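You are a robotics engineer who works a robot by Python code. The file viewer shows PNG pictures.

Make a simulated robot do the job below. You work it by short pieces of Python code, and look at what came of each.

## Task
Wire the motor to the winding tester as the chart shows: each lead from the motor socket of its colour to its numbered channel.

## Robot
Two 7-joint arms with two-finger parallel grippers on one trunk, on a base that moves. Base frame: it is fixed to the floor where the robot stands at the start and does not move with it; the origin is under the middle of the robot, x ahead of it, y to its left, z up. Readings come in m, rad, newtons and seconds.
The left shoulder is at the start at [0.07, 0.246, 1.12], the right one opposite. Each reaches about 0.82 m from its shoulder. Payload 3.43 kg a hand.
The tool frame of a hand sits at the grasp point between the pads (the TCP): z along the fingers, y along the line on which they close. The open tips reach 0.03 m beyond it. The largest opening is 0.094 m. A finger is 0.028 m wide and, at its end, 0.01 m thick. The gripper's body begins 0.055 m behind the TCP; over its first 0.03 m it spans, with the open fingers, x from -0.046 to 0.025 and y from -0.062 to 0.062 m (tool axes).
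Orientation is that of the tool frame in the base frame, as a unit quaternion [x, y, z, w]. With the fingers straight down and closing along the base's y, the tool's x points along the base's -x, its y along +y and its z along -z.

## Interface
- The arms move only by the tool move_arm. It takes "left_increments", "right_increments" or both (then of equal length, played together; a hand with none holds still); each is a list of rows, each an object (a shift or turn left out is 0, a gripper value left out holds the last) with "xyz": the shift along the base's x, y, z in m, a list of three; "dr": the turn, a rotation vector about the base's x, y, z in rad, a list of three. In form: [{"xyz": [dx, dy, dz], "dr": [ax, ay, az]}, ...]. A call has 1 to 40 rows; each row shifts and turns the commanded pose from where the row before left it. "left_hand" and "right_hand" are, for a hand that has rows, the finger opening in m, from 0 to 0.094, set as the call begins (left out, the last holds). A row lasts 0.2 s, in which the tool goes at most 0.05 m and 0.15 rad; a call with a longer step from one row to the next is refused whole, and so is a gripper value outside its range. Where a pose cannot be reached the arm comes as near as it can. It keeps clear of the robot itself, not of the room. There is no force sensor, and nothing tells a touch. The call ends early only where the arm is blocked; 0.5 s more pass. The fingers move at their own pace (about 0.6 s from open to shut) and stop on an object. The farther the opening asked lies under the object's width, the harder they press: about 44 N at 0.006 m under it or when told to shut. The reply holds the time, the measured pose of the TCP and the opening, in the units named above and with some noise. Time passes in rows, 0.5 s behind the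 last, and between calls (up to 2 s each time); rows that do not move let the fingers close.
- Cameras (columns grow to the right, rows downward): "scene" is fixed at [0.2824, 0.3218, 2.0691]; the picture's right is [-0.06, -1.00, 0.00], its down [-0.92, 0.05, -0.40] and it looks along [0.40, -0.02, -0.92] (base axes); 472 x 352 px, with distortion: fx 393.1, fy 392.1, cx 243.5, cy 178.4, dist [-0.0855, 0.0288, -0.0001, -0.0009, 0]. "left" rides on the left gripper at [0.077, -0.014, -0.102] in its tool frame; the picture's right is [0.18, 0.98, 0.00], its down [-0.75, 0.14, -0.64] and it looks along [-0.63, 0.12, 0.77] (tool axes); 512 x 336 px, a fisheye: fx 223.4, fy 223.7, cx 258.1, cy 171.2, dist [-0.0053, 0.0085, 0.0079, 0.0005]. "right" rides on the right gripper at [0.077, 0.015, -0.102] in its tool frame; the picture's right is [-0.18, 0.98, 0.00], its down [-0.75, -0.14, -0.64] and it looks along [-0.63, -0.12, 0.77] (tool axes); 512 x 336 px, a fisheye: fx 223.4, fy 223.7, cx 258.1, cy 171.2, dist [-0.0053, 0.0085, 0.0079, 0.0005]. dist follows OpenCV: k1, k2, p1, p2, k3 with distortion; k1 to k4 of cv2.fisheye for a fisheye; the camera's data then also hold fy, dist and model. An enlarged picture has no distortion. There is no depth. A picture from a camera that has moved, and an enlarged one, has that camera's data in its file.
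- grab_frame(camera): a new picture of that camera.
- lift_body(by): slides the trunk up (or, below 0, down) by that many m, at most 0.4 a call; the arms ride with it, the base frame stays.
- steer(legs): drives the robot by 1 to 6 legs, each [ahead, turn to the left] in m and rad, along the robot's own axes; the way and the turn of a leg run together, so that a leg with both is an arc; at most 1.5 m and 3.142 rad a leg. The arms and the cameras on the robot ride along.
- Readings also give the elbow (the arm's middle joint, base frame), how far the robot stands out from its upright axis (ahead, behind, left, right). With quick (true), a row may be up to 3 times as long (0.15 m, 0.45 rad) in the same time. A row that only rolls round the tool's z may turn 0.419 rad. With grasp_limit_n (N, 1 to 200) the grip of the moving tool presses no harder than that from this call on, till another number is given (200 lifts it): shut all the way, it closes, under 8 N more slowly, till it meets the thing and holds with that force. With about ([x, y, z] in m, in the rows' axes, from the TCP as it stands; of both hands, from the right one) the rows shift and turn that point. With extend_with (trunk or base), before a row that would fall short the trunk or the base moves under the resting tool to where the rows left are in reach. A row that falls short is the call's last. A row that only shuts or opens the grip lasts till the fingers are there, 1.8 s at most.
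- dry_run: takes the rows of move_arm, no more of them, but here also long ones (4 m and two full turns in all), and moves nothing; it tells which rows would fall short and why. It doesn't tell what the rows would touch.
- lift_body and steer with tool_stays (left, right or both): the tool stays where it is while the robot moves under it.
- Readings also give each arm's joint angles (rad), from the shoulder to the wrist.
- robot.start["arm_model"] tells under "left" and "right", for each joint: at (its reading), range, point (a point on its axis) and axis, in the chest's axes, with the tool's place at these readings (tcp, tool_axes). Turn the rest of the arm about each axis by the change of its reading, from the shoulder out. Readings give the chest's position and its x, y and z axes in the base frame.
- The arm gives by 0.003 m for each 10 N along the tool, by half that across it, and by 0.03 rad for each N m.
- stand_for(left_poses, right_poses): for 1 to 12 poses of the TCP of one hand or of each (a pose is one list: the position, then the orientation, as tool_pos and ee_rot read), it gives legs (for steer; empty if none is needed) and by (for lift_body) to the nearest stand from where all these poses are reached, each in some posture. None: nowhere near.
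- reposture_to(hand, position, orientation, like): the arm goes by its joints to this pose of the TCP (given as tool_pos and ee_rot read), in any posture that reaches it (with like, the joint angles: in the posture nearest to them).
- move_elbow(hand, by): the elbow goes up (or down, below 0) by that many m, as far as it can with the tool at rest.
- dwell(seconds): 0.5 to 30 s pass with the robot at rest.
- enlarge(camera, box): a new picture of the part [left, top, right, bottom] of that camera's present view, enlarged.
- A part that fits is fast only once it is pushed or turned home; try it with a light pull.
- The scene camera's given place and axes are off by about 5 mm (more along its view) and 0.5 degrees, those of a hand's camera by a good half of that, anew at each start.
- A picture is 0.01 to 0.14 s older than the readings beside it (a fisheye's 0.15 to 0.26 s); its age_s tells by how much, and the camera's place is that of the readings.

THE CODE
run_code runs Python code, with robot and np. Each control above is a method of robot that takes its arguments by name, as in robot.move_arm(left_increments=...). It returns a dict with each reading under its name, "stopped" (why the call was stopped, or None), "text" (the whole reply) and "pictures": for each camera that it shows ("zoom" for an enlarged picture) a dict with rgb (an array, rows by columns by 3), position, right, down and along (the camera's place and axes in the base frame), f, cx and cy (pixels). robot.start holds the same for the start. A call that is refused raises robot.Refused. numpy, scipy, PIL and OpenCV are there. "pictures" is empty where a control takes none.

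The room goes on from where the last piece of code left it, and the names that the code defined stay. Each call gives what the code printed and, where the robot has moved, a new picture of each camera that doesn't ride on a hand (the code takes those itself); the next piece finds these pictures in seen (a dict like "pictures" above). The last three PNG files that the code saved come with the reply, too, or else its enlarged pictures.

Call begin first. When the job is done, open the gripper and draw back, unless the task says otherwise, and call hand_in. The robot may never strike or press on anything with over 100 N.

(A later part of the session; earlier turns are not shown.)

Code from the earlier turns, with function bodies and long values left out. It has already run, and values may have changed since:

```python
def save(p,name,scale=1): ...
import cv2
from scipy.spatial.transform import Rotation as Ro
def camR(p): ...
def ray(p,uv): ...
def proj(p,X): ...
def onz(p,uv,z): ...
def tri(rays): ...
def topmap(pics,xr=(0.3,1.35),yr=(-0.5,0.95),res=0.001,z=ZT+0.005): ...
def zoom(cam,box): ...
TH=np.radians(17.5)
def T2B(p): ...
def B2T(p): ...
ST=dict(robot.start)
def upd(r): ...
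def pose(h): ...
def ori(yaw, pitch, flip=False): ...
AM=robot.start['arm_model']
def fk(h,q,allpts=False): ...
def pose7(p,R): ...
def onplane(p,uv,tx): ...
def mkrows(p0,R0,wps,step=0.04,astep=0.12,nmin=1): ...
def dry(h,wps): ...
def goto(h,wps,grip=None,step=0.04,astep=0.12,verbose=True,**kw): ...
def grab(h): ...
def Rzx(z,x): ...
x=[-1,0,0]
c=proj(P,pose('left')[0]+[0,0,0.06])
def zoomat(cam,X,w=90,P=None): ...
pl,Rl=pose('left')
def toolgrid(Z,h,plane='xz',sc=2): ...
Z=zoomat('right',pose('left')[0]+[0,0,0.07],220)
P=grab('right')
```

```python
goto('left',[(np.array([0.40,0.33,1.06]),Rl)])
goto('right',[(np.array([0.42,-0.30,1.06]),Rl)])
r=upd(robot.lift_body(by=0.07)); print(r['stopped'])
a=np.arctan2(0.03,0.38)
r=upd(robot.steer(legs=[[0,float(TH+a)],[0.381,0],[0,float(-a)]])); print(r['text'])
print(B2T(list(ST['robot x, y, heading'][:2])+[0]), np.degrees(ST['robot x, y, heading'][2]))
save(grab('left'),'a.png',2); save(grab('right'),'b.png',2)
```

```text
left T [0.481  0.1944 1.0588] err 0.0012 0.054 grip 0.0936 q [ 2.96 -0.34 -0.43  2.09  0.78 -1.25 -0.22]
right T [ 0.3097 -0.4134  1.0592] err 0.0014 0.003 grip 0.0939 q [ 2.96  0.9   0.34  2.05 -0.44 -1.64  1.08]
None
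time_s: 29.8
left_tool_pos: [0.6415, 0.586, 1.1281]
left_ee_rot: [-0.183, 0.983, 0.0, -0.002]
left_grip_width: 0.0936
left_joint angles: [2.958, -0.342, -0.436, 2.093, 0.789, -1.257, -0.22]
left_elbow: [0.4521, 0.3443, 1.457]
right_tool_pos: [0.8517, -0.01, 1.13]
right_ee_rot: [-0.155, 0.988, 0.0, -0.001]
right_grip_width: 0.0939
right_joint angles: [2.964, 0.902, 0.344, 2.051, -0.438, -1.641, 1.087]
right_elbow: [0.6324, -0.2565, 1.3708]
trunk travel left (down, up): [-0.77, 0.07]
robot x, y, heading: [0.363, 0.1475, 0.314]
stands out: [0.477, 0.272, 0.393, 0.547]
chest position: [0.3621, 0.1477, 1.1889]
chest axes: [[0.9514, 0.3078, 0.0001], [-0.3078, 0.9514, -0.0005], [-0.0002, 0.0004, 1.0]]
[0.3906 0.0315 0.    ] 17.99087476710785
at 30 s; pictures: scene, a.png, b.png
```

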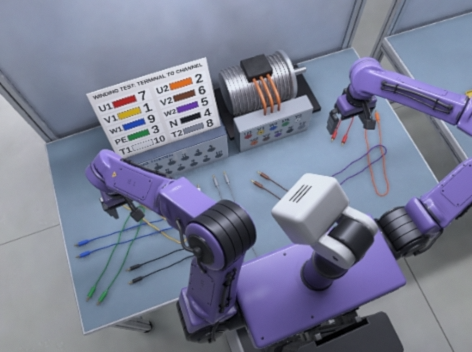

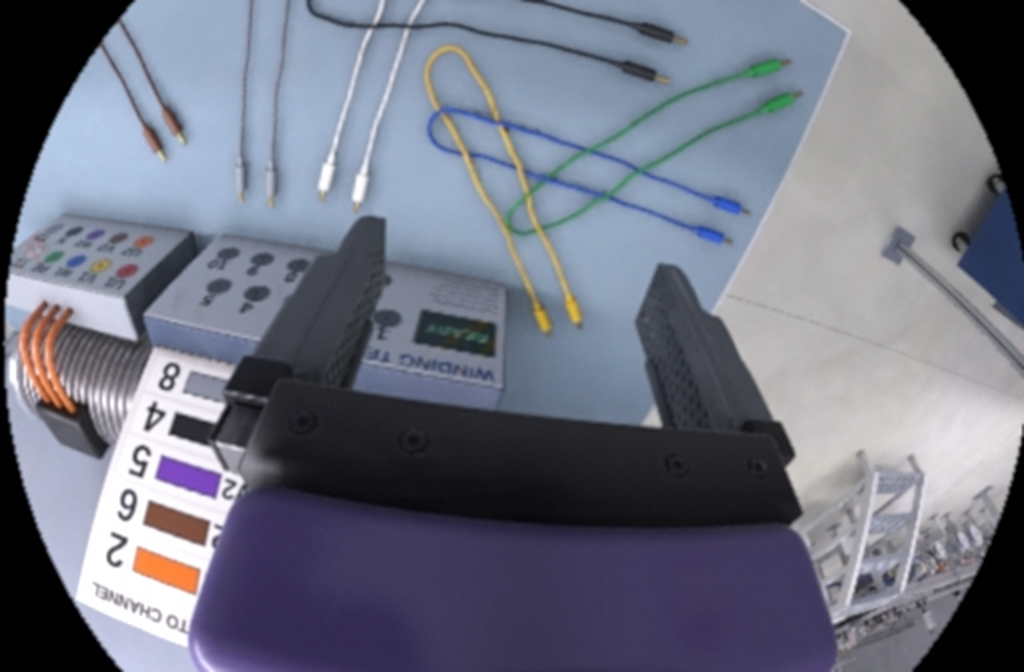

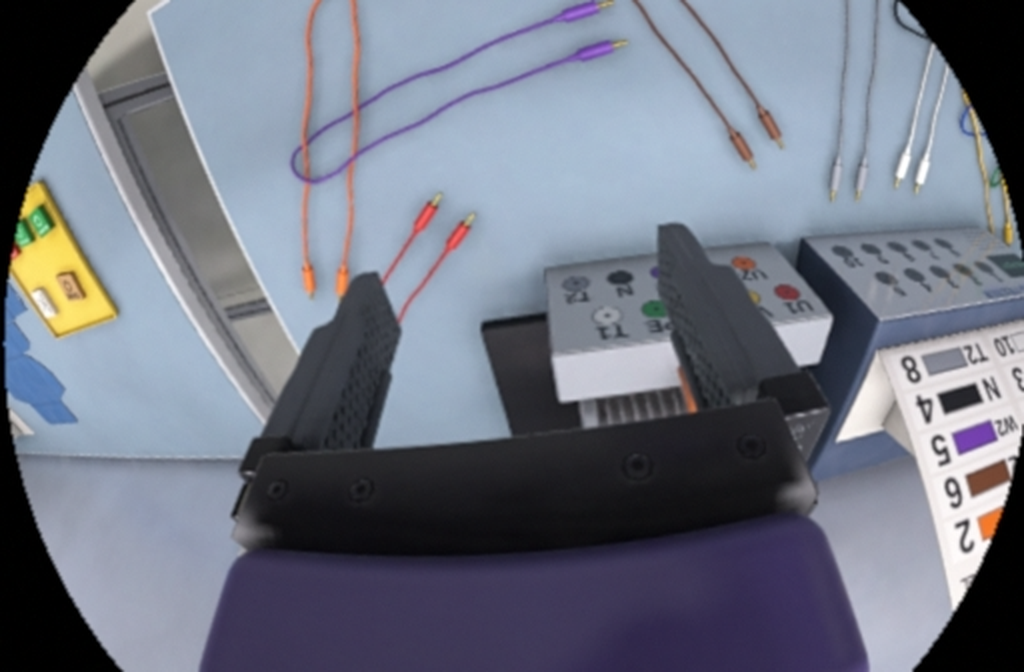

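```python
goto('left',[(T2B([0.85,0.2,0.98]),ori(0,22))])
goto('right',[(T2B([0.85,-0.13,0.98]),ori(0,22))])
Ps=[grab('left') for i in range(6)]
print(np.array([p['position'] for p in Ps])); print(np.array([p['along'] for p in Ps]))
r=robot.grab_frame(camera='left'); print(r.keys())
save(Ps[0],'a.png',2)
Z=zoomat('left',T2B([0.98,0.2,0.87]),100); save(Z,'b.png',2); print({k:v for k,v in Z.items() if k!='rgb'})
Z=zoomat('left',T2B([0.895,0.21,0.80]),70); save(Z,'c.png',2); print({k:v for k,v in Z.items() if k!='rgb'})
print(ST['left_elbow'],ST['right_elbow'],ST['chest position'])
```

```text
left T [0.7884 0.364  1.1294] err 0.2302 0.393 grip 0.0936 q [ 2.96 -0.34 -0.44  2.09  0.79 -1.26 -0.22]
right T [ 0.8499 -0.1289  0.9802] err 0.0011 0.003 grip 0.0939 q [ 2.42  0.58  0.58  2.23 -1.44 -0.9   1.74]
[[0.576  0.5443 1.2321]
 [0.576  0.5443 1.2321]
 [0.576  0.5443 1.2321]
 [0.576  0.5443 1.2321]
 [0.576  0.5443 1.2321]
 [0.576  0.5443 1.2321]]
[[ 0.5437  0.3388 -0.7678]
 [ 0.5437  0.3388 -0.7678]
 [ 0.5437  0.3388 -0.7678]
 [ 0.5437  0.3388 -0.7678]
 [ 0.5437  0.3388 -0.7678]
 [ 0.5437  0.3388 -0.7678]]
dict_keys(['stopped', 'text', 'taken', 'pictures'])
{'position': array([0.576 , 0.5443, 1.2321]), 'right': array([-0.5256,  0.8507,  0.0032]), 'down': array([0.6542, 0.4018, 0.6406]), 'along': array([ 0.5437,  0.3388, -0.7678]), 'f': 854.9, 'cx': 715.2, 'cy': 395.1, 'age_s': 0.169}
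{'position': array([0.576 , 0.5443, 1.2321]), 'right': array([-0.5256,  0.8507,  0.0032]), 'down': array([0.6542, 0.4018, 0.6406]), 'along': array([ 0.5437,  0.3388, -0.7678]), 'f': 1231.4, 'cx': 799.1, 'cy': 760.8, 'age_s': 0.169}
[0.4524, 0.3443, 1.4593] [0.724, -0.1451, 1.3626] [0.362, 0.1463, 1.1896]
at 32 s; pictures: scene, a.png, b.png, c.png
```

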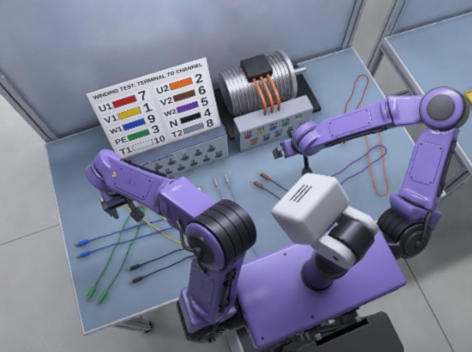

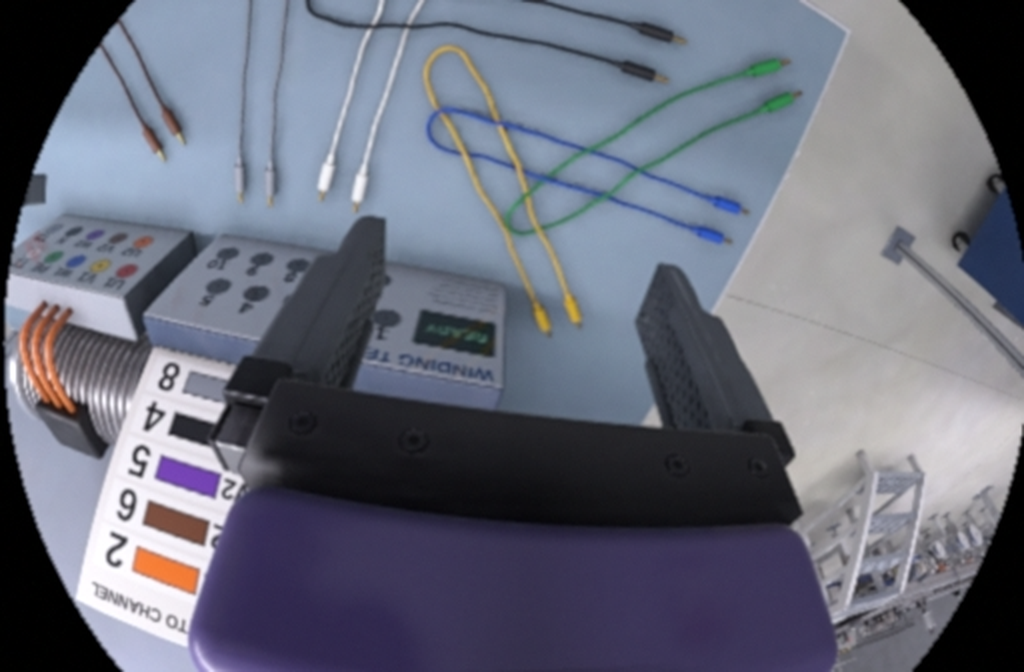

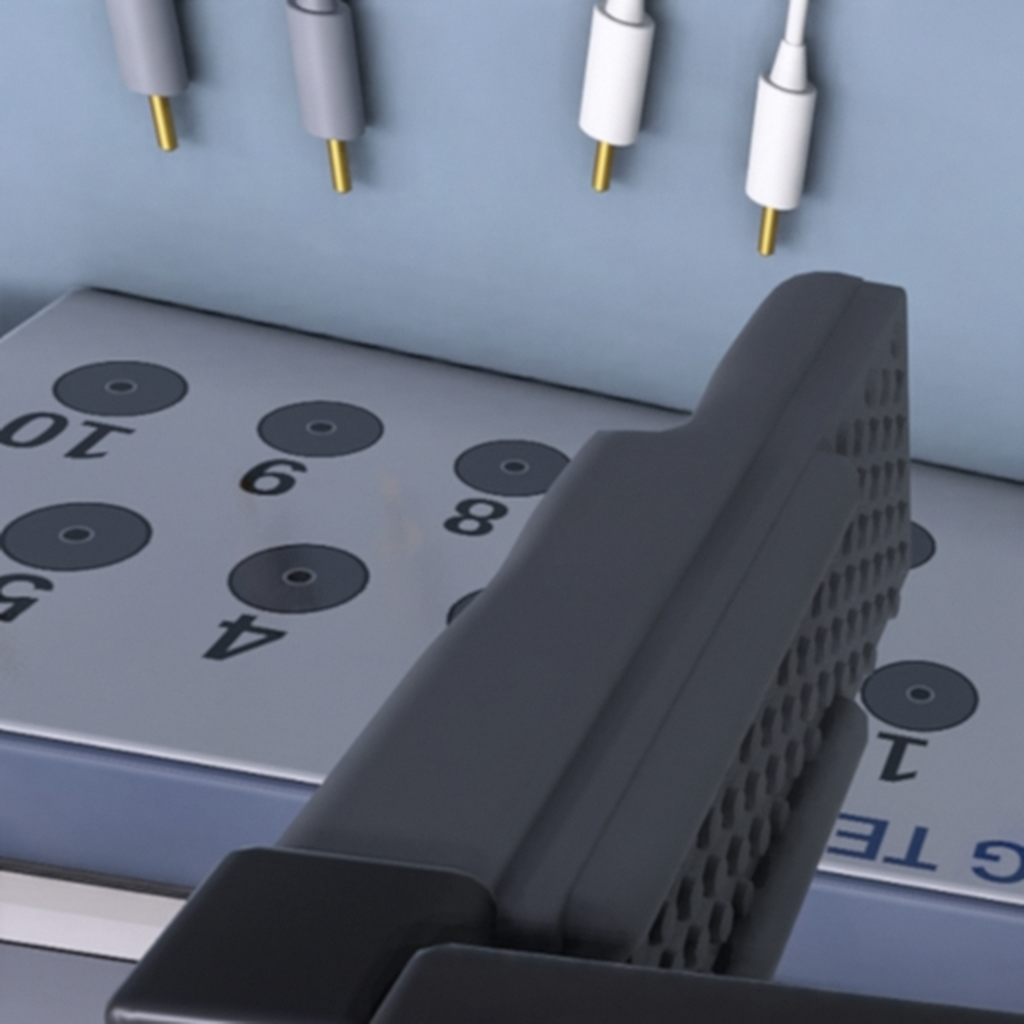

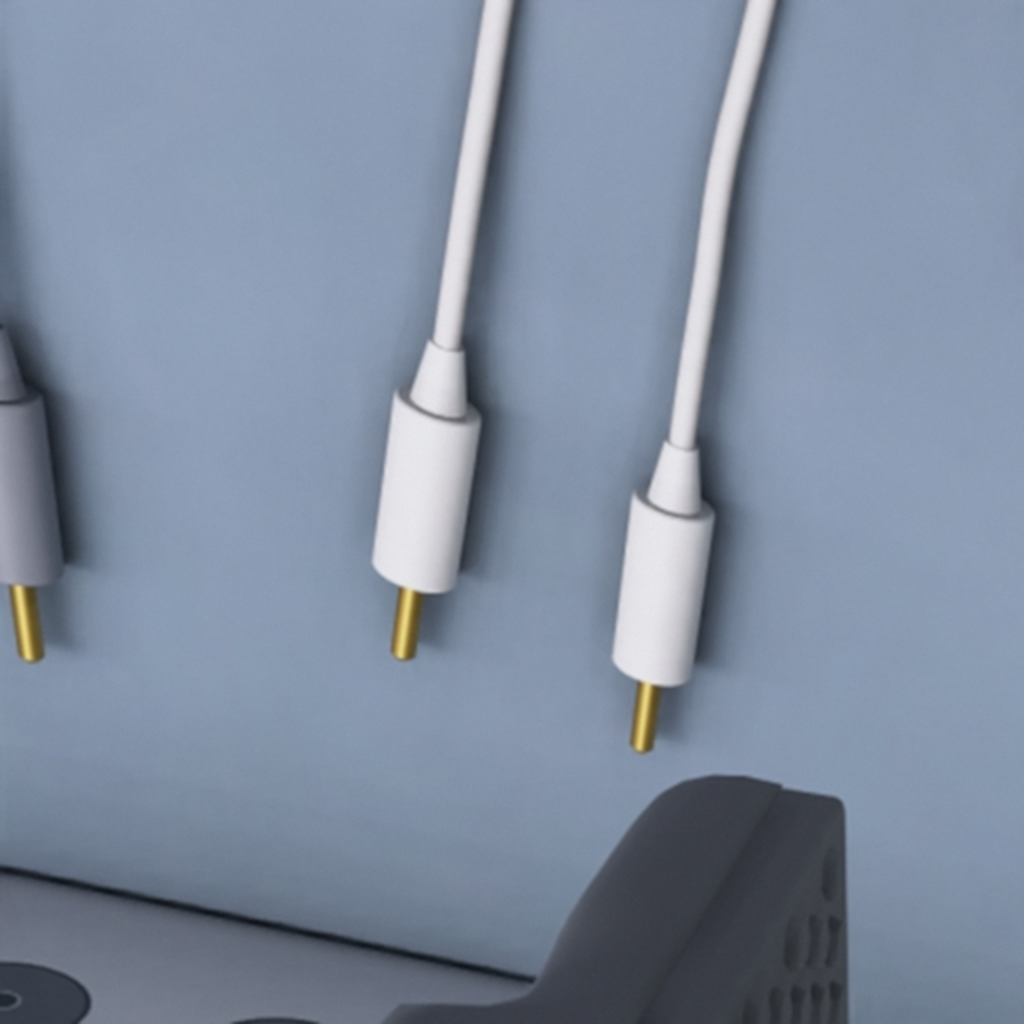

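```python
from scipy.optimize import least_squares
def chest(): return np.array(ST['chest position']),np.array(ST['chest axes']).T
def fkb(h,q):
    c,C=chest(); t,R,P,A=fk(h,q,True); return c+C@t,C@R,c+P@C.T,A@C.T
print(fkb('left',ST['left_joint angles'])[0],ST['left_tool_pos'],fkb('right',ST['right_joint angles'])[0],ST['right_tool_pos'])
def margin(h,q):
    r=np.array(AM[h]['range']); return np.minimum(q-r[:,0],r[:,1]-q)
def ik(h,p,R,q0,wreg=0.02,qref=None,iters=60):
    r=np.array(AM[h]['range']); q=np.array(q0,float); mid=r.mean(1); half=(r[:,1]-r[:,0])/2
    for it in range(iters):
        t,Rt,P,A=fkb(h,q)
        e=np.r_[p-t,0.3*Ro.from_matrix(R@Rt.T).as_rotvec()]
        J=np.vstack([np.cross(A,t-P).T,0.3*A.T])
        Jp=J.T@np.linalg.inv(J@J.T+1e-4*np.eye(6))
        u=(q-mid)/half; g=-u**7/half*wreg*10 if qref is None else (np.array(qref)-q)*0.3
        if it>iters-8: g*=0
        dq=Jp@e+(np.eye(7)-np.linalg.pinv(J)@J)@g
        dq*=min(1,0.4/(np.abs(dq).max()+1e-9)); q=np.clip(q+dq,r[:,0]+0.02,r[:,1]-0.02)
    t,Rt,P,A=fkb(h,q)
    return q,np.linalg.norm(p-t)+0.3*np.linalg.norm(Ro.from_matrix(R@Rt.T).as_rotvec())
def iks(h,p,R,n=25,seed=0):
    rg=np.random.default_rng(seed); r=np.array(AM[h]['range']); out=[]
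    for i in range(n):
        q,e=ik(h,p,R,rg.uniform(r[:,0],r[:,1])*0.8)
        if e<0.002 and not any(np.abs(q-o).max()<0.4 for o in out): out.append(q)
    for q in sorted(out,key=lambda q:-margin(h,q).min()): print(np.round(q,2),'m %.2f'%margin(h,q).min(),'elbowT',B2T(fkb(h,q)[2][3]))
    return out
for h,p in [('left',[0.94,0.29,0.87]),('left',[0.94,0.08,0.87]),('right',[0.94,-0.03,0.87]),('right',[0.94,-0.24,0.87])]:
    print(h,p); iks(h,T2B(p),ori(0,20))
```

```text
[0.6421 0.5834 1.1284] [0.6422, 0.5839, 1.1296] [0.8496 0.133  0.9801] [0.8493, 0.1326, 0.9802]
left [0.94, 0.29, 0.87]
[ 2.02  0.68  0.55  1.78 -1.53 -0.72  1.31] m 0.74 elbowT [0.6785 0.4488 1.2697]
[ 1.6   0.94  1.13  1.78 -1.66 -1.11  1.3 ] m 0.74 elbowT [0.6478 0.4974 1.1832]
[ 1.15  0.99  1.68  1.78 -1.73 -1.36  1.26] m 0.74 elbowT [0.6257 0.5038 1.1183]
[ 2.16  0.39  0.26  1.78  1.57  0.4  -2.11] m 0.74 elbowT [0.6966 0.3829 1.3175]
[ 1.64  0.93  1.09  1.78  0.9   1.09 -2.43] m 0.57 elbowT [0.6499 0.4957 1.1892]
[ 2.21  0.05  0.01  1.78 -0.19 -0.1   0.19] m 0.45 elbowT [0.7066 0.2933 1.3391]
[ 1.19  0.99  1.64  1.78  0.66  1.34 -2.63] m 0.37 elbowT [0.6273 0.5041 1.1234]
[ 2.21 -0.09 -0.09  1.78  1.   -0.16 -0.85] m 0.31 elbowT [0.7072 0.2553 1.3373]
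[ 2.2  -0.14 -0.12  1.78 -2.06  0.21  2.06] m 0.26 elbowT [0.7069 0.2421 1.3353]
left [0.94, 0.08, 0.87]
[ 1.27  0.43  1.54  1.58 -1.73 -1.54  1.69] m 0.83 elbowT [0.7198 0.372  1.1071]
[ 1.59  0.36  1.15  1.58  0.87  1.24 -2.11] m 0.76 elbowT [0.7377 0.3552 1.1833]
[ 1.79  0.24  0.89  1.58 -1.47 -1.01  1.71] m 0.64 elbowT [0.7409 0.3254 1.2344]
[ 1.92  0.11  0.71  1.58  1.36  0.82 -1.9 ] m 0.51 elbowT [0.7369 0.2923 1.2691]
[ 1.09  0.41  1.76  1.58  0.3   1.69 -2.51] m 0.49 elbowT [0.7044 0.3687 1.0661]
[ 2.13 -0.25  0.36  1.58 -0.86 -0.42  1.35] m 0.16 elbowT [0.7081 0.1987 1.3146]
right [0.94, -0.03, 0.87]
[ 1.26  0.48  1.55  1.62 -1.74 -1.54  1.69] m 0.89 elbowT [ 0.7188 -0.3216  1.1066]
[ 1.6   0.41  1.14  1.62  0.86  1.24 -2.11] m 0.81 elbowT [ 0.7379 -0.3045  1.1851]
[ 1.79  0.3   0.89  1.62 -1.5  -1.02  1.71] m 0.70 elbowT [ 0.7419 -0.2768  1.2335]
[ 1.94  0.15  0.68  1.62  1.34  0.8  -1.88] m 0.55 elbowT [ 0.7386 -0.2387  1.2735]
[ 1.08  0.47  1.76  1.62  0.31  1.68 -2.5 ] m 0.50 elbowT [ 0.7042 -0.3185  1.068 ]
[ 2.1  -0.1   0.43  1.62  1.77  0.5  -1.88] m 0.30 elbowT [ 0.7218 -0.1725  1.3112]
[ 2.16 -0.25  0.31  1.62 -0.83 -0.36  1.3 ] m 0.15 elbowT [ 0.7078 -0.1339  1.3206]
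right [0.94, -0.24, 0.87]
[ 2.18  0.42  0.22  1.79  1.58  0.38 -2.12] m 0.72 elbowT [ 0.6963 -0.3266  1.3194]
[ 2.05  0.72  0.51  1.79 -1.54 -0.7   1.28] m 0.72 elbowT [ 0.6759 -0.3935  1.2713]
[ 1.61  0.99  1.12  1.79 -1.66 -1.1   1.27] m 0.72 elbowT [ 0.6431 -0.442   1.1835]
[ 1.14  1.04  1.69  1.79 -1.73 -1.34  1.24] m 0.72 elbowT [ 0.6214 -0.448   1.121 ]
[ 1.59  1.    1.14  1.79  0.88  1.11 -2.48] m 0.53 elbowT [ 0.6423 -0.4425  1.1813]
[ 2.22  0.1  -0.01  1.79 -0.22 -0.09  0.18] m 0.50 elbowT [ 0.7085 -0.2417  1.3402]
[ 2.22  0.02 -0.06  1.79  0.63 -0.11 -0.6 ] m 0.42 elbowT [ 0.7098 -0.2206  1.3403]
[ 1.19  1.04  1.63  1.79  0.68  1.32 -2.64] m 0.36 elbowT [ 0.6237 -0.4483  1.1278]
[ 2.21 -0.05 -0.11  1.79  1.04 -0.16 -0.93] m 0.35 elbowT [ 0.7104 -0.2032  1.3389]
[ 2.2  -0.11 -0.15  1.79 -1.99  0.22  1.96] m 0.29 elbowT [ 0.7105 -0.1863  1.3364]
[ 0.86  0.99  2.04  1.79  0.51  1.48 -2.79] m 0.21 elbowT [ 0.6085 -0.4416  1.0819]
at 32 s; pictures: none, as the robot has not moved
```

```python
def jpath(h,q1,n=8):
    q0=np.array(ST[h+'_joint angles'])
    for s in np.linspace(0,1,n):
        t,R,P,A=fkb(h,q0+(q1-q0)*s); print('tcp',B2T(t),'wrist',B2T(P[5]),'elbow',B2T(P[3]),'cam',B2T(t+R@[0.085,0,-0.11]))
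p=T2B([0.80,0.33,1.03]); R=ori(0,15)
q,e=ik('left',p,R,[2.3,0.8,0.6,2.2,-1.4,-0.9,1.6],qref=[2.3,0.8,0.6,2.2,-1.4,-0.9,1.6]); print(q,e); jpath('left',q)
```

```text
[ 2.6256  1.4083  0.5664  2.3465 -1.1675 -1.5902  1.35  ] 2.4833197374905793e-16
tcp [0.7879 0.3633 1.1284] wrist [0.7886 0.3631 1.3184] elbow [0.5348 0.1926 1.4572] cam [0.7034 0.358  1.2387]
tcp [0.7444 0.3505 1.077 ] wrist [0.7965 0.3618 1.2593] elbow [0.5511 0.26   1.4648] cam [0.6928 0.3562 1.2059]
tcp [0.7121 0.3385 1.0448] wrist [0.7963 0.3474 1.2149] elbow [0.5634 0.3281 1.4561] cam [0.6848 0.3513 1.1806]
tcp [0.6974 0.3292 1.0233] wrist [0.7912 0.3278 1.1885] elbow [0.5695 0.3933 1.4321] cam [0.6792 0.3449 1.1602]
tcp [0.7022 0.3208 1.0083] wrist [0.7836 0.311  1.1797] elbow [0.5677 0.4521 1.3948] cam [0.6759 0.338  1.1437]
tcp [0.7249 0.3135 1.0017] wrist [0.7747 0.3036 1.1848] elbow [0.557  0.5014 1.3468] cam [0.6755 0.3319 1.1304]
tcp [0.7605 0.313  1.0082] wrist [0.7644 0.3096 1.1982] elbow [0.5369 0.5384 1.2913] cam [0.6795 0.3282 1.1202]
tcp [0.8  0.33 1.03] wrist [0.7508 0.33   1.2135] elbow [0.5078 0.561  1.2321] cam [0.6894 0.33   1.1143]
at 32 s; pictures: none, as the robot has not moved
```

```python
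def repost(h,p,R,like):
    r=upd(robot.reposture_to(hand=h,position=list(map(float,p)),orientation=list(map(float,Ro.from_matrix(R).as_quat())),like=list(map(float,like))))
    print('repost',r['stopped'],B2T(pose(h)[0]),np.round(ST[h+'_joint angles'],2)); return r
repost('left',p,R,q)
goto('left',[(T2B([0.85,0.19,0.96]),ori(0,22))])
goto('right',[(T2B([0.85,-0.13,0.96]),ori(0,22))])
def flip(im): return np.ascontiguousarray((im['rgb'] if isinstance(im,dict) else im)[::-1,::-1])
Z=zoomat('left',T2B([0.98,0.19,0.87]),170); save(flip(Z),'a.png',2); print({k:v for k,v in Z.items() if k!='rgb'})
Z=zoomat('right',T2B([0.98,-0.13,0.87]),170); save(flip(Z),'b.png',2)
for i in range(5):
    r=upd(robot.dwell(seconds=0.5)); P=grab('left'); p,R=pose('left'); print(p,Ro.from_matrix(R).as_rotvec(),P['position'],P['along'],R.T@(P['position']-p))
```

```text
repost None [0.8007 0.3297 1.031 ] [ 2.71  1.37  0.48  2.35 -1.15 -1.56  1.34]
left T [0.8504 0.1917 0.9594] err 0.0018 0.008 grip 0.0936 q [ 2.2   0.69  0.74  2.2  -1.53 -1.08  1.8 ]
right T [ 0.8506 -0.1317  0.9598] err 0.0018 0.006 grip 0.0939 q [ 2.38  0.56  0.55  2.22 -1.52 -0.86  1.79]
{'position': array([0.6547, 0.3904, 1.0268]), 'right': array([-0.463 ,  0.8836, -0.0703]), 'down': array([0.3939, 0.2763, 0.8767]), 'along': array([ 0.7939,  0.3782, -0.476 ]), 'f': 610.2, 'cx': 299.1, 'cy': 320.0, 'age_s': 0.183}
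[0.7537 0.4387 0.9592] [-0.4304  2.7285  0.0816] [0.6546 0.3905 1.0267] [ 0.7939  0.3782 -0.4761] [ 0.076  -0.0155 -0.1033]
[0.7536 0.4386 0.9592] [-0.4276  2.7289  0.0816] [0.6545 0.3905 1.0268] [ 0.7939  0.3782 -0.476 ] [ 0.0759 -0.0156 -0.1034]
[0.7536 0.4386 0.9593] [-0.4276  2.7289  0.0816] [0.6545 0.3904 1.0268] [ 0.7939  0.3782 -0.476 ] [ 0.076  -0.0157 -0.1033]
[0.7536 0.4386 0.9593] [-0.4276  2.7289  0.0816] [0.6545 0.3904 1.0268] [ 0.7939  0.3782 -0.476 ] [ 0.076  -0.0157 -0.1033]
[0.7536 0.4386 0.9593] [-0.4304  2.7285  0.0816] [0.6545 0.3904 1.0268] [ 0.7939  0.3782 -0.476 ] [ 0.076  -0.0155 -0.1033]
at 40 s; pictures: scene, a.png, b.png
```

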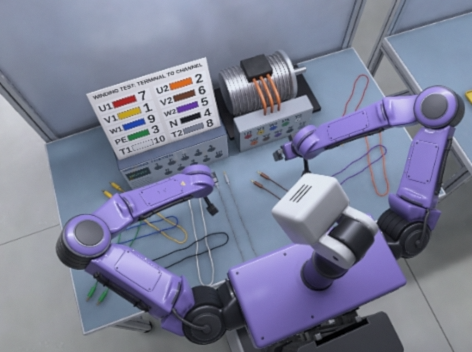

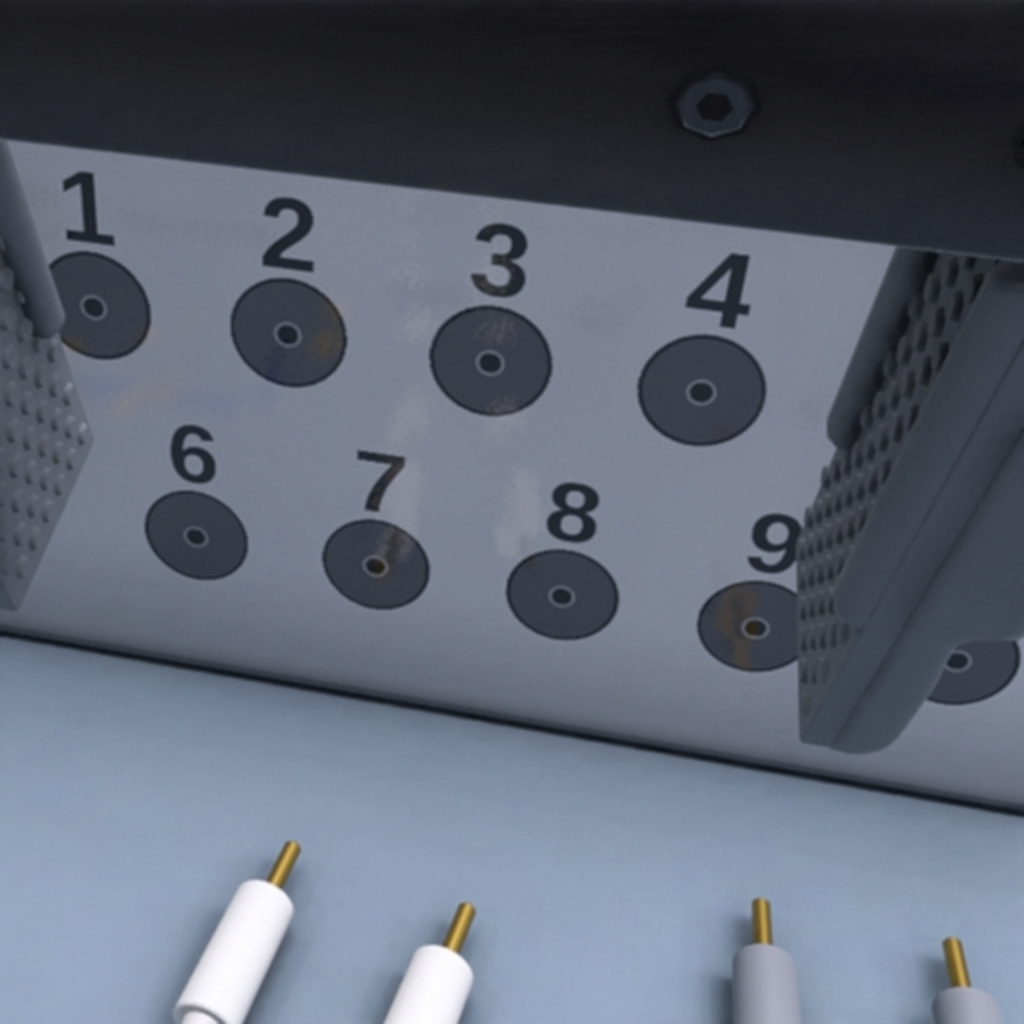

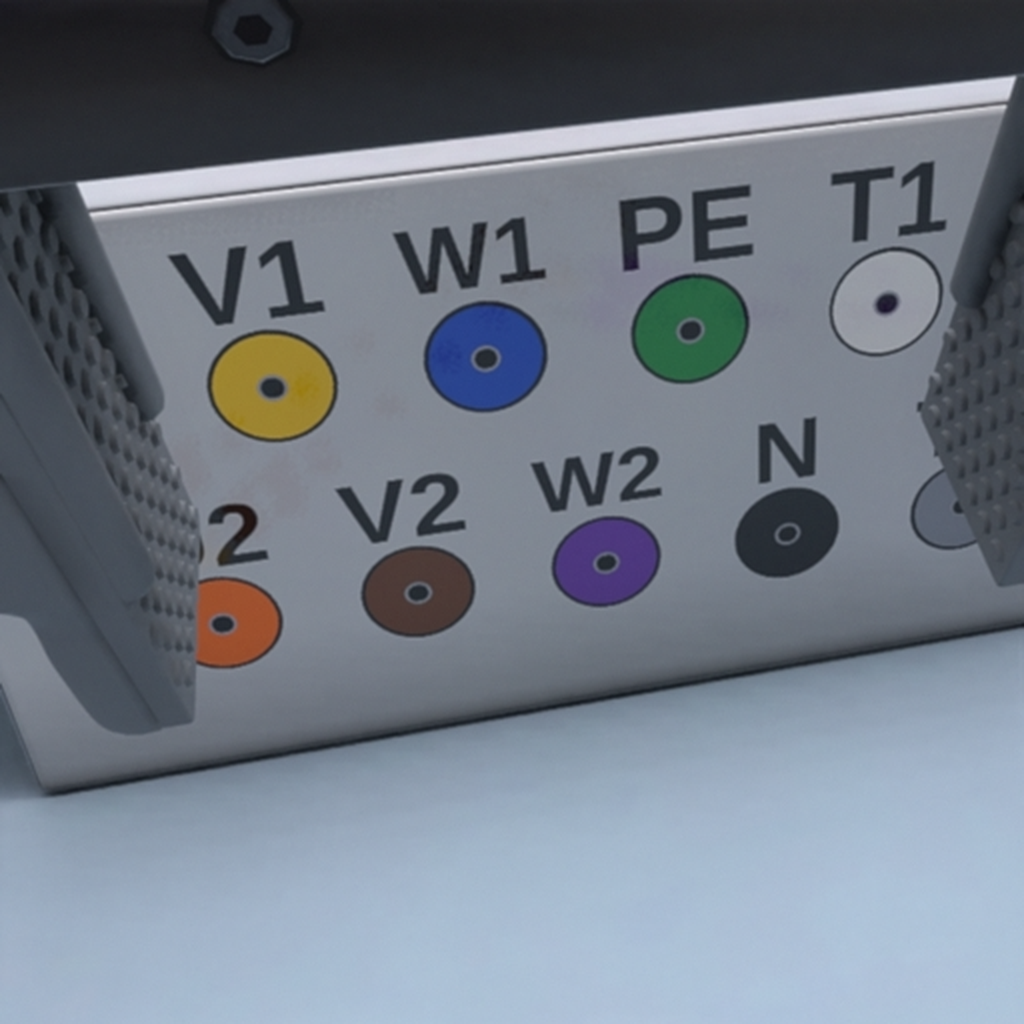

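```python
VIEWS=[]
def view(h,X,w=190):
    Z=zoomat(h,X,w); Z['h']=h; Z['tool']=pose(h); Z['q']=np.array(ST[h+'_joint angles']); Z['chest']=chest(); VIEWS.append(Z); return Z
for h,y0 in (('left',0.19),('right',-0.13)):
    for dx,dy,z,yaw,pit,roll in [(0.85,0,0.96,0,22,0),(0.90,0.04,0.93,0,20,0),(0.90,-0.04,0.92,0,20,0),(0.87,0.09,0.95,-25,25,0),(0.87,-0.07,0.95,25,25,0),(0.88,0,0.95,0,0,0),(0.86,0,0.97,0,38,0),(0.86,0.03,0.95,0,22,20),(0.86,-0.03,0.95,0,22,-20),(0.80,0,0.93,0,25,0),(0.88,0,0.97,0,20,0)]:
        R=Ro.from_rotvec(T2B([np.radians(roll),0,0])).as_matrix()@ori(yaw,pit)
        goto(h,[(T2B([dx,y0+dy,z]),R)],verbose=False)
        upd(robot.dwell(seconds=0.5))
        Z=view(h,T2B([0.98,y0+0.3*dy,0.87]))
        p,R=pose(h); print(h,B2T(p),R.T@(Z['position']-p),Ro.from_matrix(R.T@camR(Z)).as_rotvec())
```

```text
left [0.85   0.1896 0.9618] [ 0.0771 -0.0146 -0.1015] [-0.583  -0.4818  1.3254]
left T [0.8977 0.2271 0.9284] err 0.0040 0.004 grip 0.0936 q [ 2.1   0.73  0.72  2.01 -1.52 -1.    1.55]
left [0.8979 0.2273 0.9284] [ 0.077  -0.0125 -0.1021] [-0.5809 -0.4821  1.3261]
left [0.9    0.1499 0.9197] [ 0.0767 -0.015  -0.1033] [-0.5789 -0.4836  1.3271]
left [0.8681 0.2821 0.9495] [ 0.0771 -0.0126 -0.1042] [-0.5786 -0.479   1.3302]
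left [0.8727 0.1199 0.9502] [ 0.077  -0.0134 -0.1013] [-0.5799 -0.482   1.3252]
left [0.8793 0.1892 0.9511] [ 0.0766 -0.0134 -0.1011] [-0.5825 -0.4832  1.3237]
left [0.8604 0.1908 0.9705] [ 0.0768 -0.0151 -0.1022] [-0.5789 -0.482   1.3238]
left [0.8604 0.2193 0.949 ] [ 0.0773 -0.0146 -0.1028] [-0.5791 -0.483   1.323 ]
left [0.861  0.1611 0.951 ] [ 0.0781 -0.0138 -0.1022] [-0.5802 -0.485   1.3247]
left [0.8008 0.1877 0.9286] [ 0.0772 -0.0127 -0.104 ] [-0.5791 -0.4804  1.3255]
left [0.8787 0.1919 0.9709] [ 0.0787 -0.014  -0.1019] [-0.5837 -0.4825  1.3234]
right [ 0.8495 -0.1305  0.9607] [ 0.0777  0.0151 -0.1013] [-0.5086 -0.6104  1.6771]
right [ 0.8995 -0.0907  0.9296] [ 0.0777  0.0155 -0.1016] [-0.502  -0.6101  1.6741]
right T [ 0.8996 -0.1657  0.9208] err 0.0044 0.002 grip 0.0939 q [ 2.22  0.6   0.53  2.01 -1.51 -0.8   1.56]
right [ 0.8994 -0.1661  0.9206] [ 0.0777  0.0142 -0.1034] [-0.5026 -0.6106  1.6778]
right T [ 0.8729 -0.0432  0.9496] err 0.0043 0.003 grip 0.0939 q [ 2.26  0.13  0.7   1.95 -1.26 -1.03  2.35]
right [ 0.8721 -0.0437  0.9503] [ 0.0774  0.0147 -0.1022] [-0.5075 -0.608   1.6761]
right [ 0.87   -0.2018  0.948 ] [ 0.0771  0.0157 -0.1038] [-0.5069 -0.6094  1.6762]
right [ 0.8774 -0.1287  0.9504] [ 0.0768  0.0139 -0.1019] [-0.5049 -0.609   1.6749]
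right [ 0.8609 -0.1297  0.9709] [ 0.0766  0.0148 -0.1026] [-0.5035 -0.6113  1.6761]
right [ 0.8597 -0.1011  0.9501] [ 0.0771  0.0153 -0.1024] [-0.5038 -0.6121  1.6779]
right [ 0.8619 -0.1599  0.95  ] [ 0.078   0.0153 -0.1028] [-0.5073 -0.6077  1.6773]
right [ 0.7997 -0.1296  0.9302] [ 0.0784  0.0137 -0.1009] [-0.504  -0.6096  1.6754]
right [ 0.88   -0.1313  0.9688] [ 0.0786  0.0149 -0.1015] [-0.5021 -0.613   1.6771]
at 83 s; pictures: scene, 164_zoom.png, 168_zoom.png, 172_zoom.png
```

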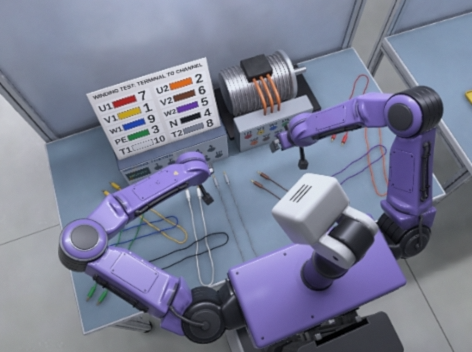

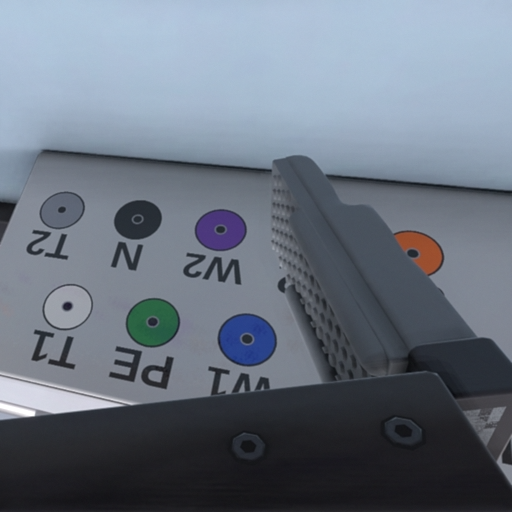

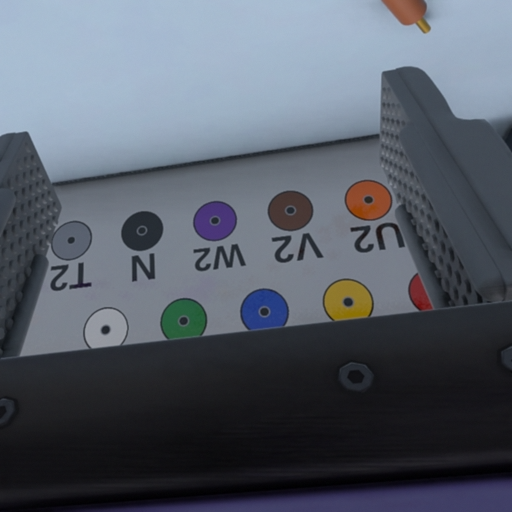

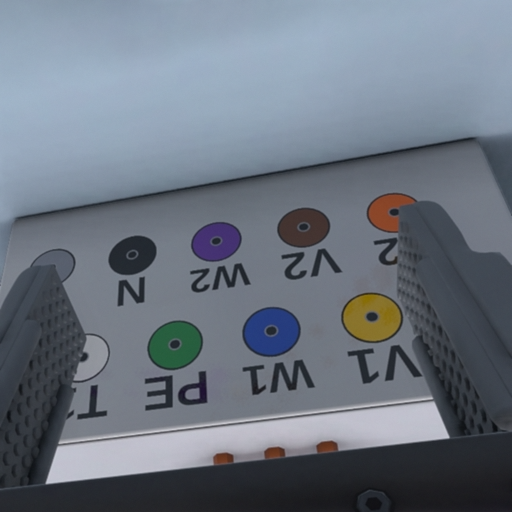

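```python
SK={}
for i in range(5):
    SK[str(i+1)]=np.array([0.979,0.292-0.0465*i,0.895]); SK[str(i+6)]=np.array([0.979,0.269-0.0465*i,0.835])
for i,(a,b) in enumerate(zip('U1 V1 W1 PE T1'.split(),'U2 V2 W2 N T2'.split())):
    SK[a]=np.array([0.983,-0.0286-0.0465*i,0.895]); SK[b]=np.array([0.983,-0.052-0.0465*i,0.835])
def rect(p,c,hw,hh,res):
    ys=c[1]-np.arange(-hw,hw+res/2,res); zs=c[2]-np.arange(-hh,hh+res/2,res)
    Y,Zz=np.meshgrid(ys,zs); G=T2B(np.stack([np.full_like(Y,c[0]),Y,Zz],-1))
    uv=proj(p,G).astype(np.float32)
    return cv2.remap(p['rgb'],uv[...,0],uv[...,1],cv2.INTER_CUBIC),G,uv
ims=[]
for k in (0,1,5,9,11,12,16,20):
    V=VIEWS[k]; c=np.array([0.98,0.19 if V['h']=='left' else -0.13,0.87]); im,G,uv=rect(V,c,0.14,0.06,0.0004)
    for n,s in SK.items():
        cv2.circle(im,(int((c[1]+0.14-s[1])/0.0004),int((c[2]+0.06-s[2])/0.0004)),35,(255,0,0),1)
    ims.append(im)
save(np.hstack([np.vstack(ims[:4]),np.vstack(ims[4:])]),'a.png')
```

```text
at 83 s; pictures: a.png
```

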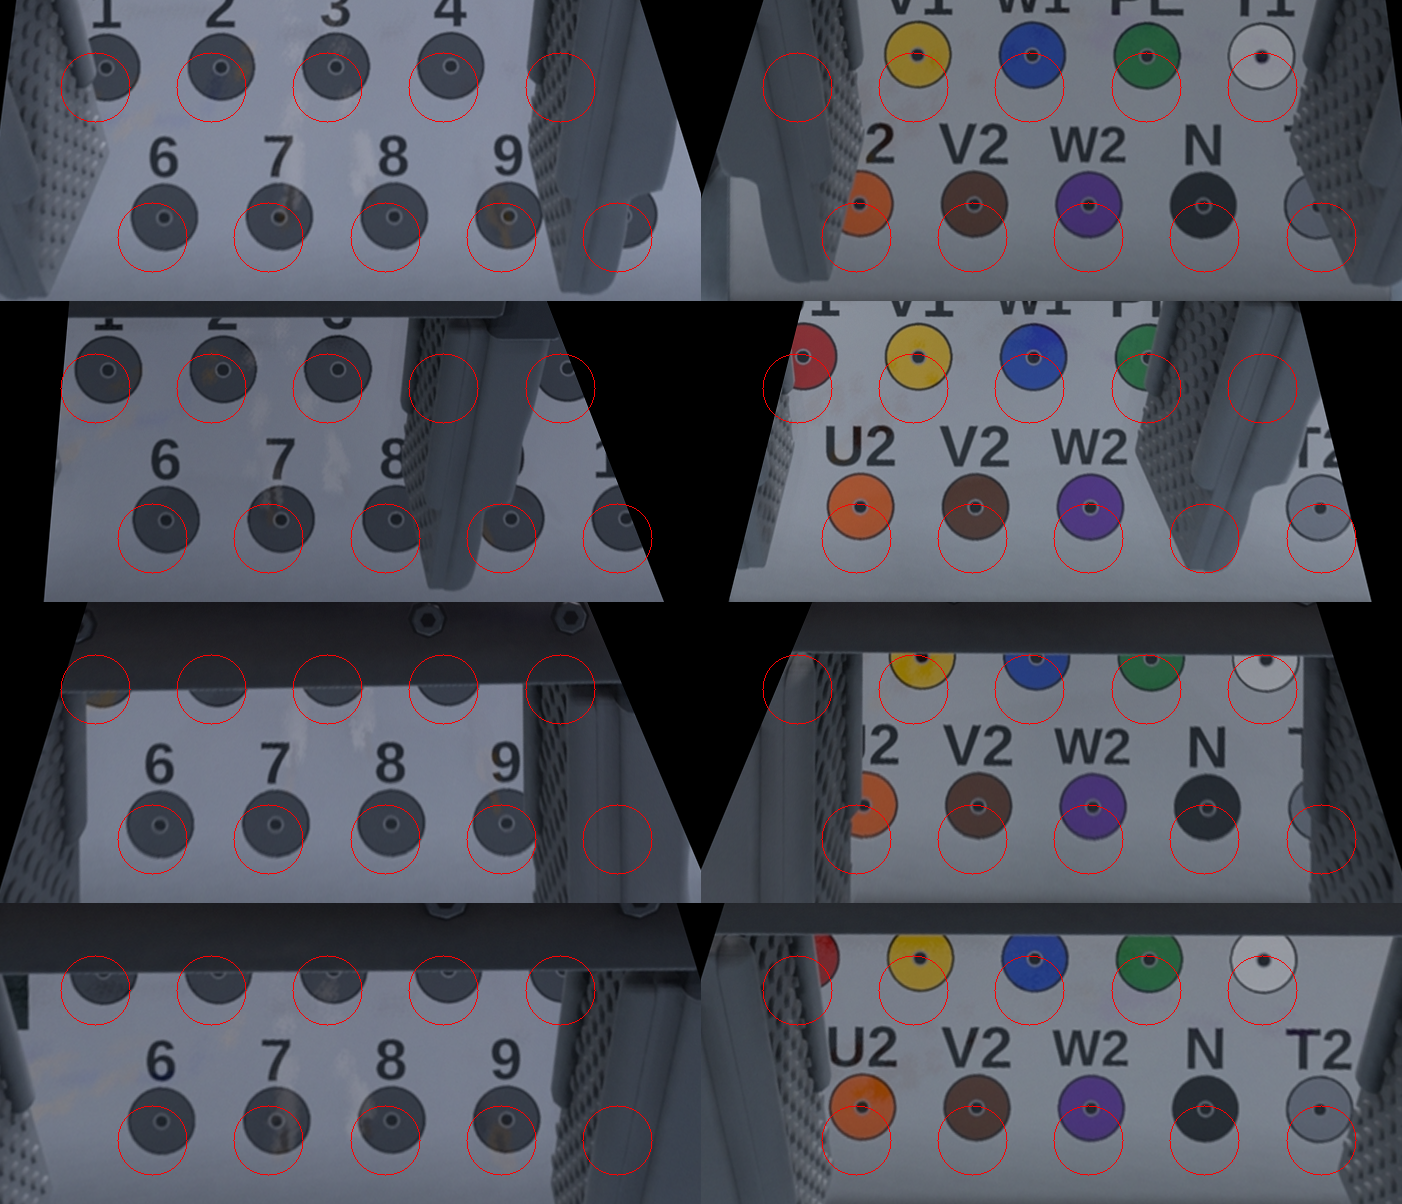

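```python
from scipy.ndimage import map_coordinates
for n in SK: SK[n]=SK[n]+([0,-0.003,0.008] if n.isdigit() else [0,-0.001,0.013])
def detect(p,c,search=0.008,res=0.0002,r0=0.0134):
    hw=search+0.017; im,G,uv=rect(p,c,hw,hw,res); g=cv2.GaussianBlur(im.astype(np.float32).mean(2),(0,0),1.0)
    n=int(0.0155/res); yy,xx=np.mgrid[-n:n+1,-n:n+1]*res; rr=np.hypot(xx,yy)
    k=((rr-r0)/0.0004)*np.exp(-((rr-r0)/0.0004)**2/2); k-=k.mean()
    s=cv2.filter2D(np.log(g+10),-1,k.astype(np.float32)); m=int(0.017/res); s=s[m:-m,m:-m]
    i,j=np.unravel_index(s.argmax(),s.shape); cy,cx=float(i+m),float(j+m)
    an=np.linspace(0,2*np.pi,72,endpoint=False); rs=np.arange(r0-0.0012,r0+0.0012,res/4)/res
    for it in range(2):
        pr=map_coordinates(g,[cy+np.sin(an)[:,None]*rs,cx+np.cos(an)[:,None]*rs],order=3); d=np.gradient(pr,axis=1)*4
        kk=d.argmax(1); st=d.max(1); r=rs[kk]; ok=(st>max(1.5,0.3*np.median(st)))&(kk>0)&(kk<len(rs)-1)
        if ok.sum()<20: return None
        A=np.c_[np.ones(72),np.cos(an),np.sin(an),np.cos(2*an),np.sin(2*an)]
        for _ in range(3):
            co=np.linalg.lstsq(A[ok],r[ok],rcond=None)[0]; ok=ok&(np.abs(A@co-r)<0.8)
            if ok.sum()<20: return None
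        cx+=co[1]; cy+=co[2]
    X=np.array([c[0],c[1]+hw-cx*res,c[2]+hw-cy*res])
    return dict(X=X,uv=proj(p,T2B(X)),n=int(ok.sum()),r=co[0]*res)
OBS=[]
for k,V in enumerate(VIEWS):
    for n,s in SK.items():
        u=proj(V,T2B(s))
        if not(25<u[0]<487 and 25<u[1]<487) or (T2B(s)-V['position'])@V['along']<0: continue
        d=detect(V,s)
        if d and d['n']>=62: OBS.append((k,n,d['uv'],d['r']))
print(len(OBS),np.mean([o[3] for o in OBS]),np.std([o[3] for o in OBS]))
def corr(p,c):
    q=dict(p); R=camR(p); q['position']=np.array(p['position'])+R@c[:3]; R2=R@Ro.from_rotvec(c[3:6]).as_matrix()
    q['right'],q['down'],q['along']=R2.T; return q
def sockets(x):
    out={}
    for b,names in enumerate(([str(i) for i in range(1,11)],'U1 V1 W1 PE T1 U2 V2 W2 N T2'.split())):
        o=x[12+4*b:15+4*b]; a=x[15+4*b]; ey=np.array([np.sin(a),-np.cos(a),0])
        for i,n in enumerate(names): out[n]=o+ey*((i%5)*x[20]+(i//5)*x[22])-np.array([0,0,x[21]])*(i//5)
    return out
def resid(x):
    sk=sockets(x); cs={k:corr(V,x[:6] if V['h']=='left' else x[6:12]) for k,V in enumerate(VIEWS)}
    return np.concatenate([proj(cs[k],T2B(sk[n]))-uv for k,n,uv,r in OBS]+[x[:3]/0.004*0.3,x[6:9]/0.004*0.3])
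x0=np.r_[np.zeros(12),SK['1'],0,SK['U1'],0,0.046,0.06,0.023]
sol=least_squares(resid,x0,loss='soft_l1',f_scale=0.5,x_scale=0.001); x=sol.x
print(np.round(x[:6],5),np.round(x[6:12],5),x[12:]); e=resid(x)[:-6].reshape(-1,2); print('rms px',np.sqrt((e**2).mean()))
for k in range(len(VIEWS)):
    m=[i for i,o in enumerate(OBS) if o[0]==k]
    if m: print(k,len(m),e[m].mean(0),e[m].std(0))
```

```text
128 0.013554939255353426 0.00013017789969534458
[ 0.0033  0.0019 -0.0029  0.0051 -0.0181  0.0111] [-0.004  -0.0043 -0.0012  0.0031  0.0001 -0.0108] [ 0.9797  0.2864  0.9047 -0.0118  0.9768 -0.0336  0.9035  0.0102  0.0461  0.0605  0.0234]
rms px 1.0138620287538536
0 7 [ 0.4934 -0.7164] [0.1122 0.1593]
1 5 [0.2985 0.4871] [0.212  0.1149]
2 5 [ 0.3327 -0.5849] [0.1403 0.1882]
3 6 [-1.4293  0.2203] [0.7136 0.674 ]
4 8 [-1.0465  1.0767] [0.9726 0.5105]
5 3 [-1.6492 -0.2658] [0.1604 0.1841]
6 8 [ 1.5385 -1.1764] [0.5548 0.7009]
7 5 [0.093  1.3657] [0.2132 0.319 ]
8 6 [-0.0989 -0.1918] [0.2052 0.2208]
9 4 [ 0.3971 -0.2572] [0.0783 0.1216]
10 7 [-1.6399  0.4388] [0.3698 0.3214]
11 7 [-0.7125  1.2714] [0.1206 0.2227]
12 5 [0.5459 0.8715] [0.3316 0.2221]
13 4 [-0.9805 -0.485 ] [0.6334 0.4394]
14 8 [-0.3433 -0.3289] [0.3335 0.1232]
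15 7 [ 0.2623 -0.9453] [0.267  0.3249]
16 3 [1.7404 0.8573] [0.5063 0.1258]
17 8 [-0.1928 -0.4259] [0.1666 0.3429]
18 6 [ 0.4016 -0.8016] [0.268  0.2761]
19 5 [-0.0634 -0.2873] [0.4545 0.2571]
20 5 [0.0256 0.6938] [0.3602 0.0896]
21 6 [0.5028 3.1858] [0.4031 0.06  ]
at 83 s; pictures: none, as the robot has not moved
```

```python
CAL={'left':x[:6].copy(),'right':x[6:12].copy()}; SK=sockets(x); XS=x.copy()
PYAW={'T':np.degrees(x[15]),'M':np.degrees(x[19])}
MOUNT={}
for h in('left','right'):
    Vs=[V for V in VIEWS if V['h']==h]
    MOUNT[h]=(np.mean([V['tool'][1].T@(V['position']-V['tool'][0]) for V in Vs],0),Ro.from_matrix([V['tool'][1].T@camR(V) for V in Vs]).mean().as_matrix())
print(MOUNT)
def toolfrom(h,P):
    t,M=MOUNT[h]; R=camR(P)@M.T; R=Ro.from_matrix(R).as_matrix(); return np.array(P['position'])-R@t,R
def pnp(Zs,h,nmin=50,wr=1.0,verbose=False,search=0.005):
    if isinstance(Zs,dict): Zs=[Zs]
    Cs=[corr(Z,CAL[h]) for Z in Zs]; ob=[]
    for k,C in enumerate(Cs):
        for n,s in SK.items():
            u=proj(C,T2B(s))
            if not(20<u[0]<492 and 20<u[1]<492) or (T2B(s)-C['position'])@C['along']<0: continue
            d=detect(C,s,search=search,r0=0.0135)
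            if d and d['n']>=nmin and abs(d['r']-0.01355)<0.0004: ob.append((k,n,d['uv'],d['n']))
    if not ob: return Cs,np.zeros(6),[]
    def f(c): return np.concatenate([(proj(corr(Cs[k],c),T2B(SK[n]))-uv)/0.3 for k,n,uv,_ in ob]+[c[:3]/0.0007,c[3:]/0.002*wr])
    s=least_squares(f,np.zeros(6),loss='soft_l1',x_scale=0.001)
    if verbose: print('pnp',[(n,m) for k,n,uv,m in ob],'rms %.2f'%(0.3*np.sqrt((s.fun[:-6]**2).mean())),s.x*1000)
    return [corr(C,s.x) for C in Cs],s.x,ob
def rel(h,dT,n=1,**kw):
    d=T2B(dT)/n; return upd(robot.move_arm(**{h+'_increments':[{'xyz':list(map(float,d))}]*n},**kw))
h='left'; goto(h,[(T2B([0.90,0.19,0.93]),ori(0,20))])
prev=None
for d in [(0,0,0),(0,0.001,0),(0,0.001,0),(0,-0.001,0),(0,0,0.001),(0,0,0.001),(0,0,-0.001),(0,0,-0.0005),(0.005,0,0),(0.005,0,0),(0,0,0),(-0.01,0,0)]:
    rel(h,d); upd(robot.dwell(seconds=0.5)); Z=zoomat(h,T2B([0.98,0.19,0.87]),170); Cs,c,ob=pnp(Z,h)
    tp=B2T(toolfrom(h,Z)[0]); C=Cs[0]; C0=corr(Z,CAL[h])
    # true tool point from the fitted camera
    loc=camR(C0).T@(toolfrom(h,Z)[0]-C0['position']); tt=B2T(C['position']+camR(C)@loc)
    print(d,len(ob),'read',B2T(pose(h)[0])*1000,'cam',tp*1000,'pnp',tt*1000)
```

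```text
{'left': (array([ 0.0772, -0.0138, -0.1024]), array([[ 0.1839, -0.7533, -0.6315],
       [ 0.9829,  0.1411,  0.118 ],
       [ 0.0003, -0.6424,  0.7664]])), 'right': (array([ 0.0775,  0.0148, -0.1022]), array([[-0.1846, -0.7535, -0.631 ],
       [ 0.9828, -0.1409, -0.1192],
       [ 0.001 , -0.6421,  0.7666]]))}
left T [0.8994 0.1909 0.9299] err 0.0010 0.004 grip 0.0936 q [ 1.95  0.7   0.91  1.97 -1.52 -1.14  1.64]
(0, 0, 0) 6 read [899.6753 191.0026 929.7   ] cam [900.8504 190.986  931.5662] pnp [899.7675 190.6755 930.1371]
(0, 0.001, 0) 6 read [900.2974 191.6453 930.8   ] cam [900.3102 191.8595 931.1084] pnp [900.4659 191.7998 931.0821]
(0, 0.001, 0) 6 read [899.7139 194.4506 930.7   ] cam [899.3677 193.7001 930.8863] pnp [899.8168 193.2972 930.7856]
(0, -0.001, 0) 6 read [900.086  192.9702 931.5   ] cam [899.9146 192.3685 931.0496] pnp [899.6719 192.3902 930.677 ]
(0, 0, 0.001) 6 read [899.4132 193.4969 930.7   ] cam [899.7257 193.3798 931.9767] pnp [899.745  192.5188 931.6149]
(0, 0, 0.001) 6 read [898.9965 193.838  933.1   ] cam [900.8622 192.8733 932.437 ] pnp [900.0195 192.588  932.5148]
(0, 0, -0.001) 6 read [899.1323 193.2709 932.1   ] cam [898.8433 192.3383 931.4633] pnp [899.1556 192.1352 931.4587]
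(0, 0, -0.0005) 6 read [898.8513 193.0449 929.9   ] cam [900.3625 191.946  930.3697] pnp [899.4448 192.0866 930.2465]
(0.005, 0, 0) 6 read [904.699 191.306 931.4  ] cam [904.1332 192.9476 931.4439] pnp [904.3787 191.3424 931.0677]
(0.005, 0, 0) 6 read [908.5328 192.8234 931.2   ] cam [908.9763 191.7073 930.6396] pnp [908.856  191.0972 930.899 ]
(0, 0, 0) 6 read [908.5628 192.9188 931.3   ] cam [909.0178 191.8118 930.7589] pnp [908.9549 191.1569 930.9214]
(-0.01, 0, 0) 6 read [900.8189 192.6342 931.6   ] cam [898.9138 192.0842 930.6113] pnp [899.2888 191.1369 930.9205]
at 96 s; pictures: scene, 214_zoom.png, 218_zoom.png, 222_zoom.png
```

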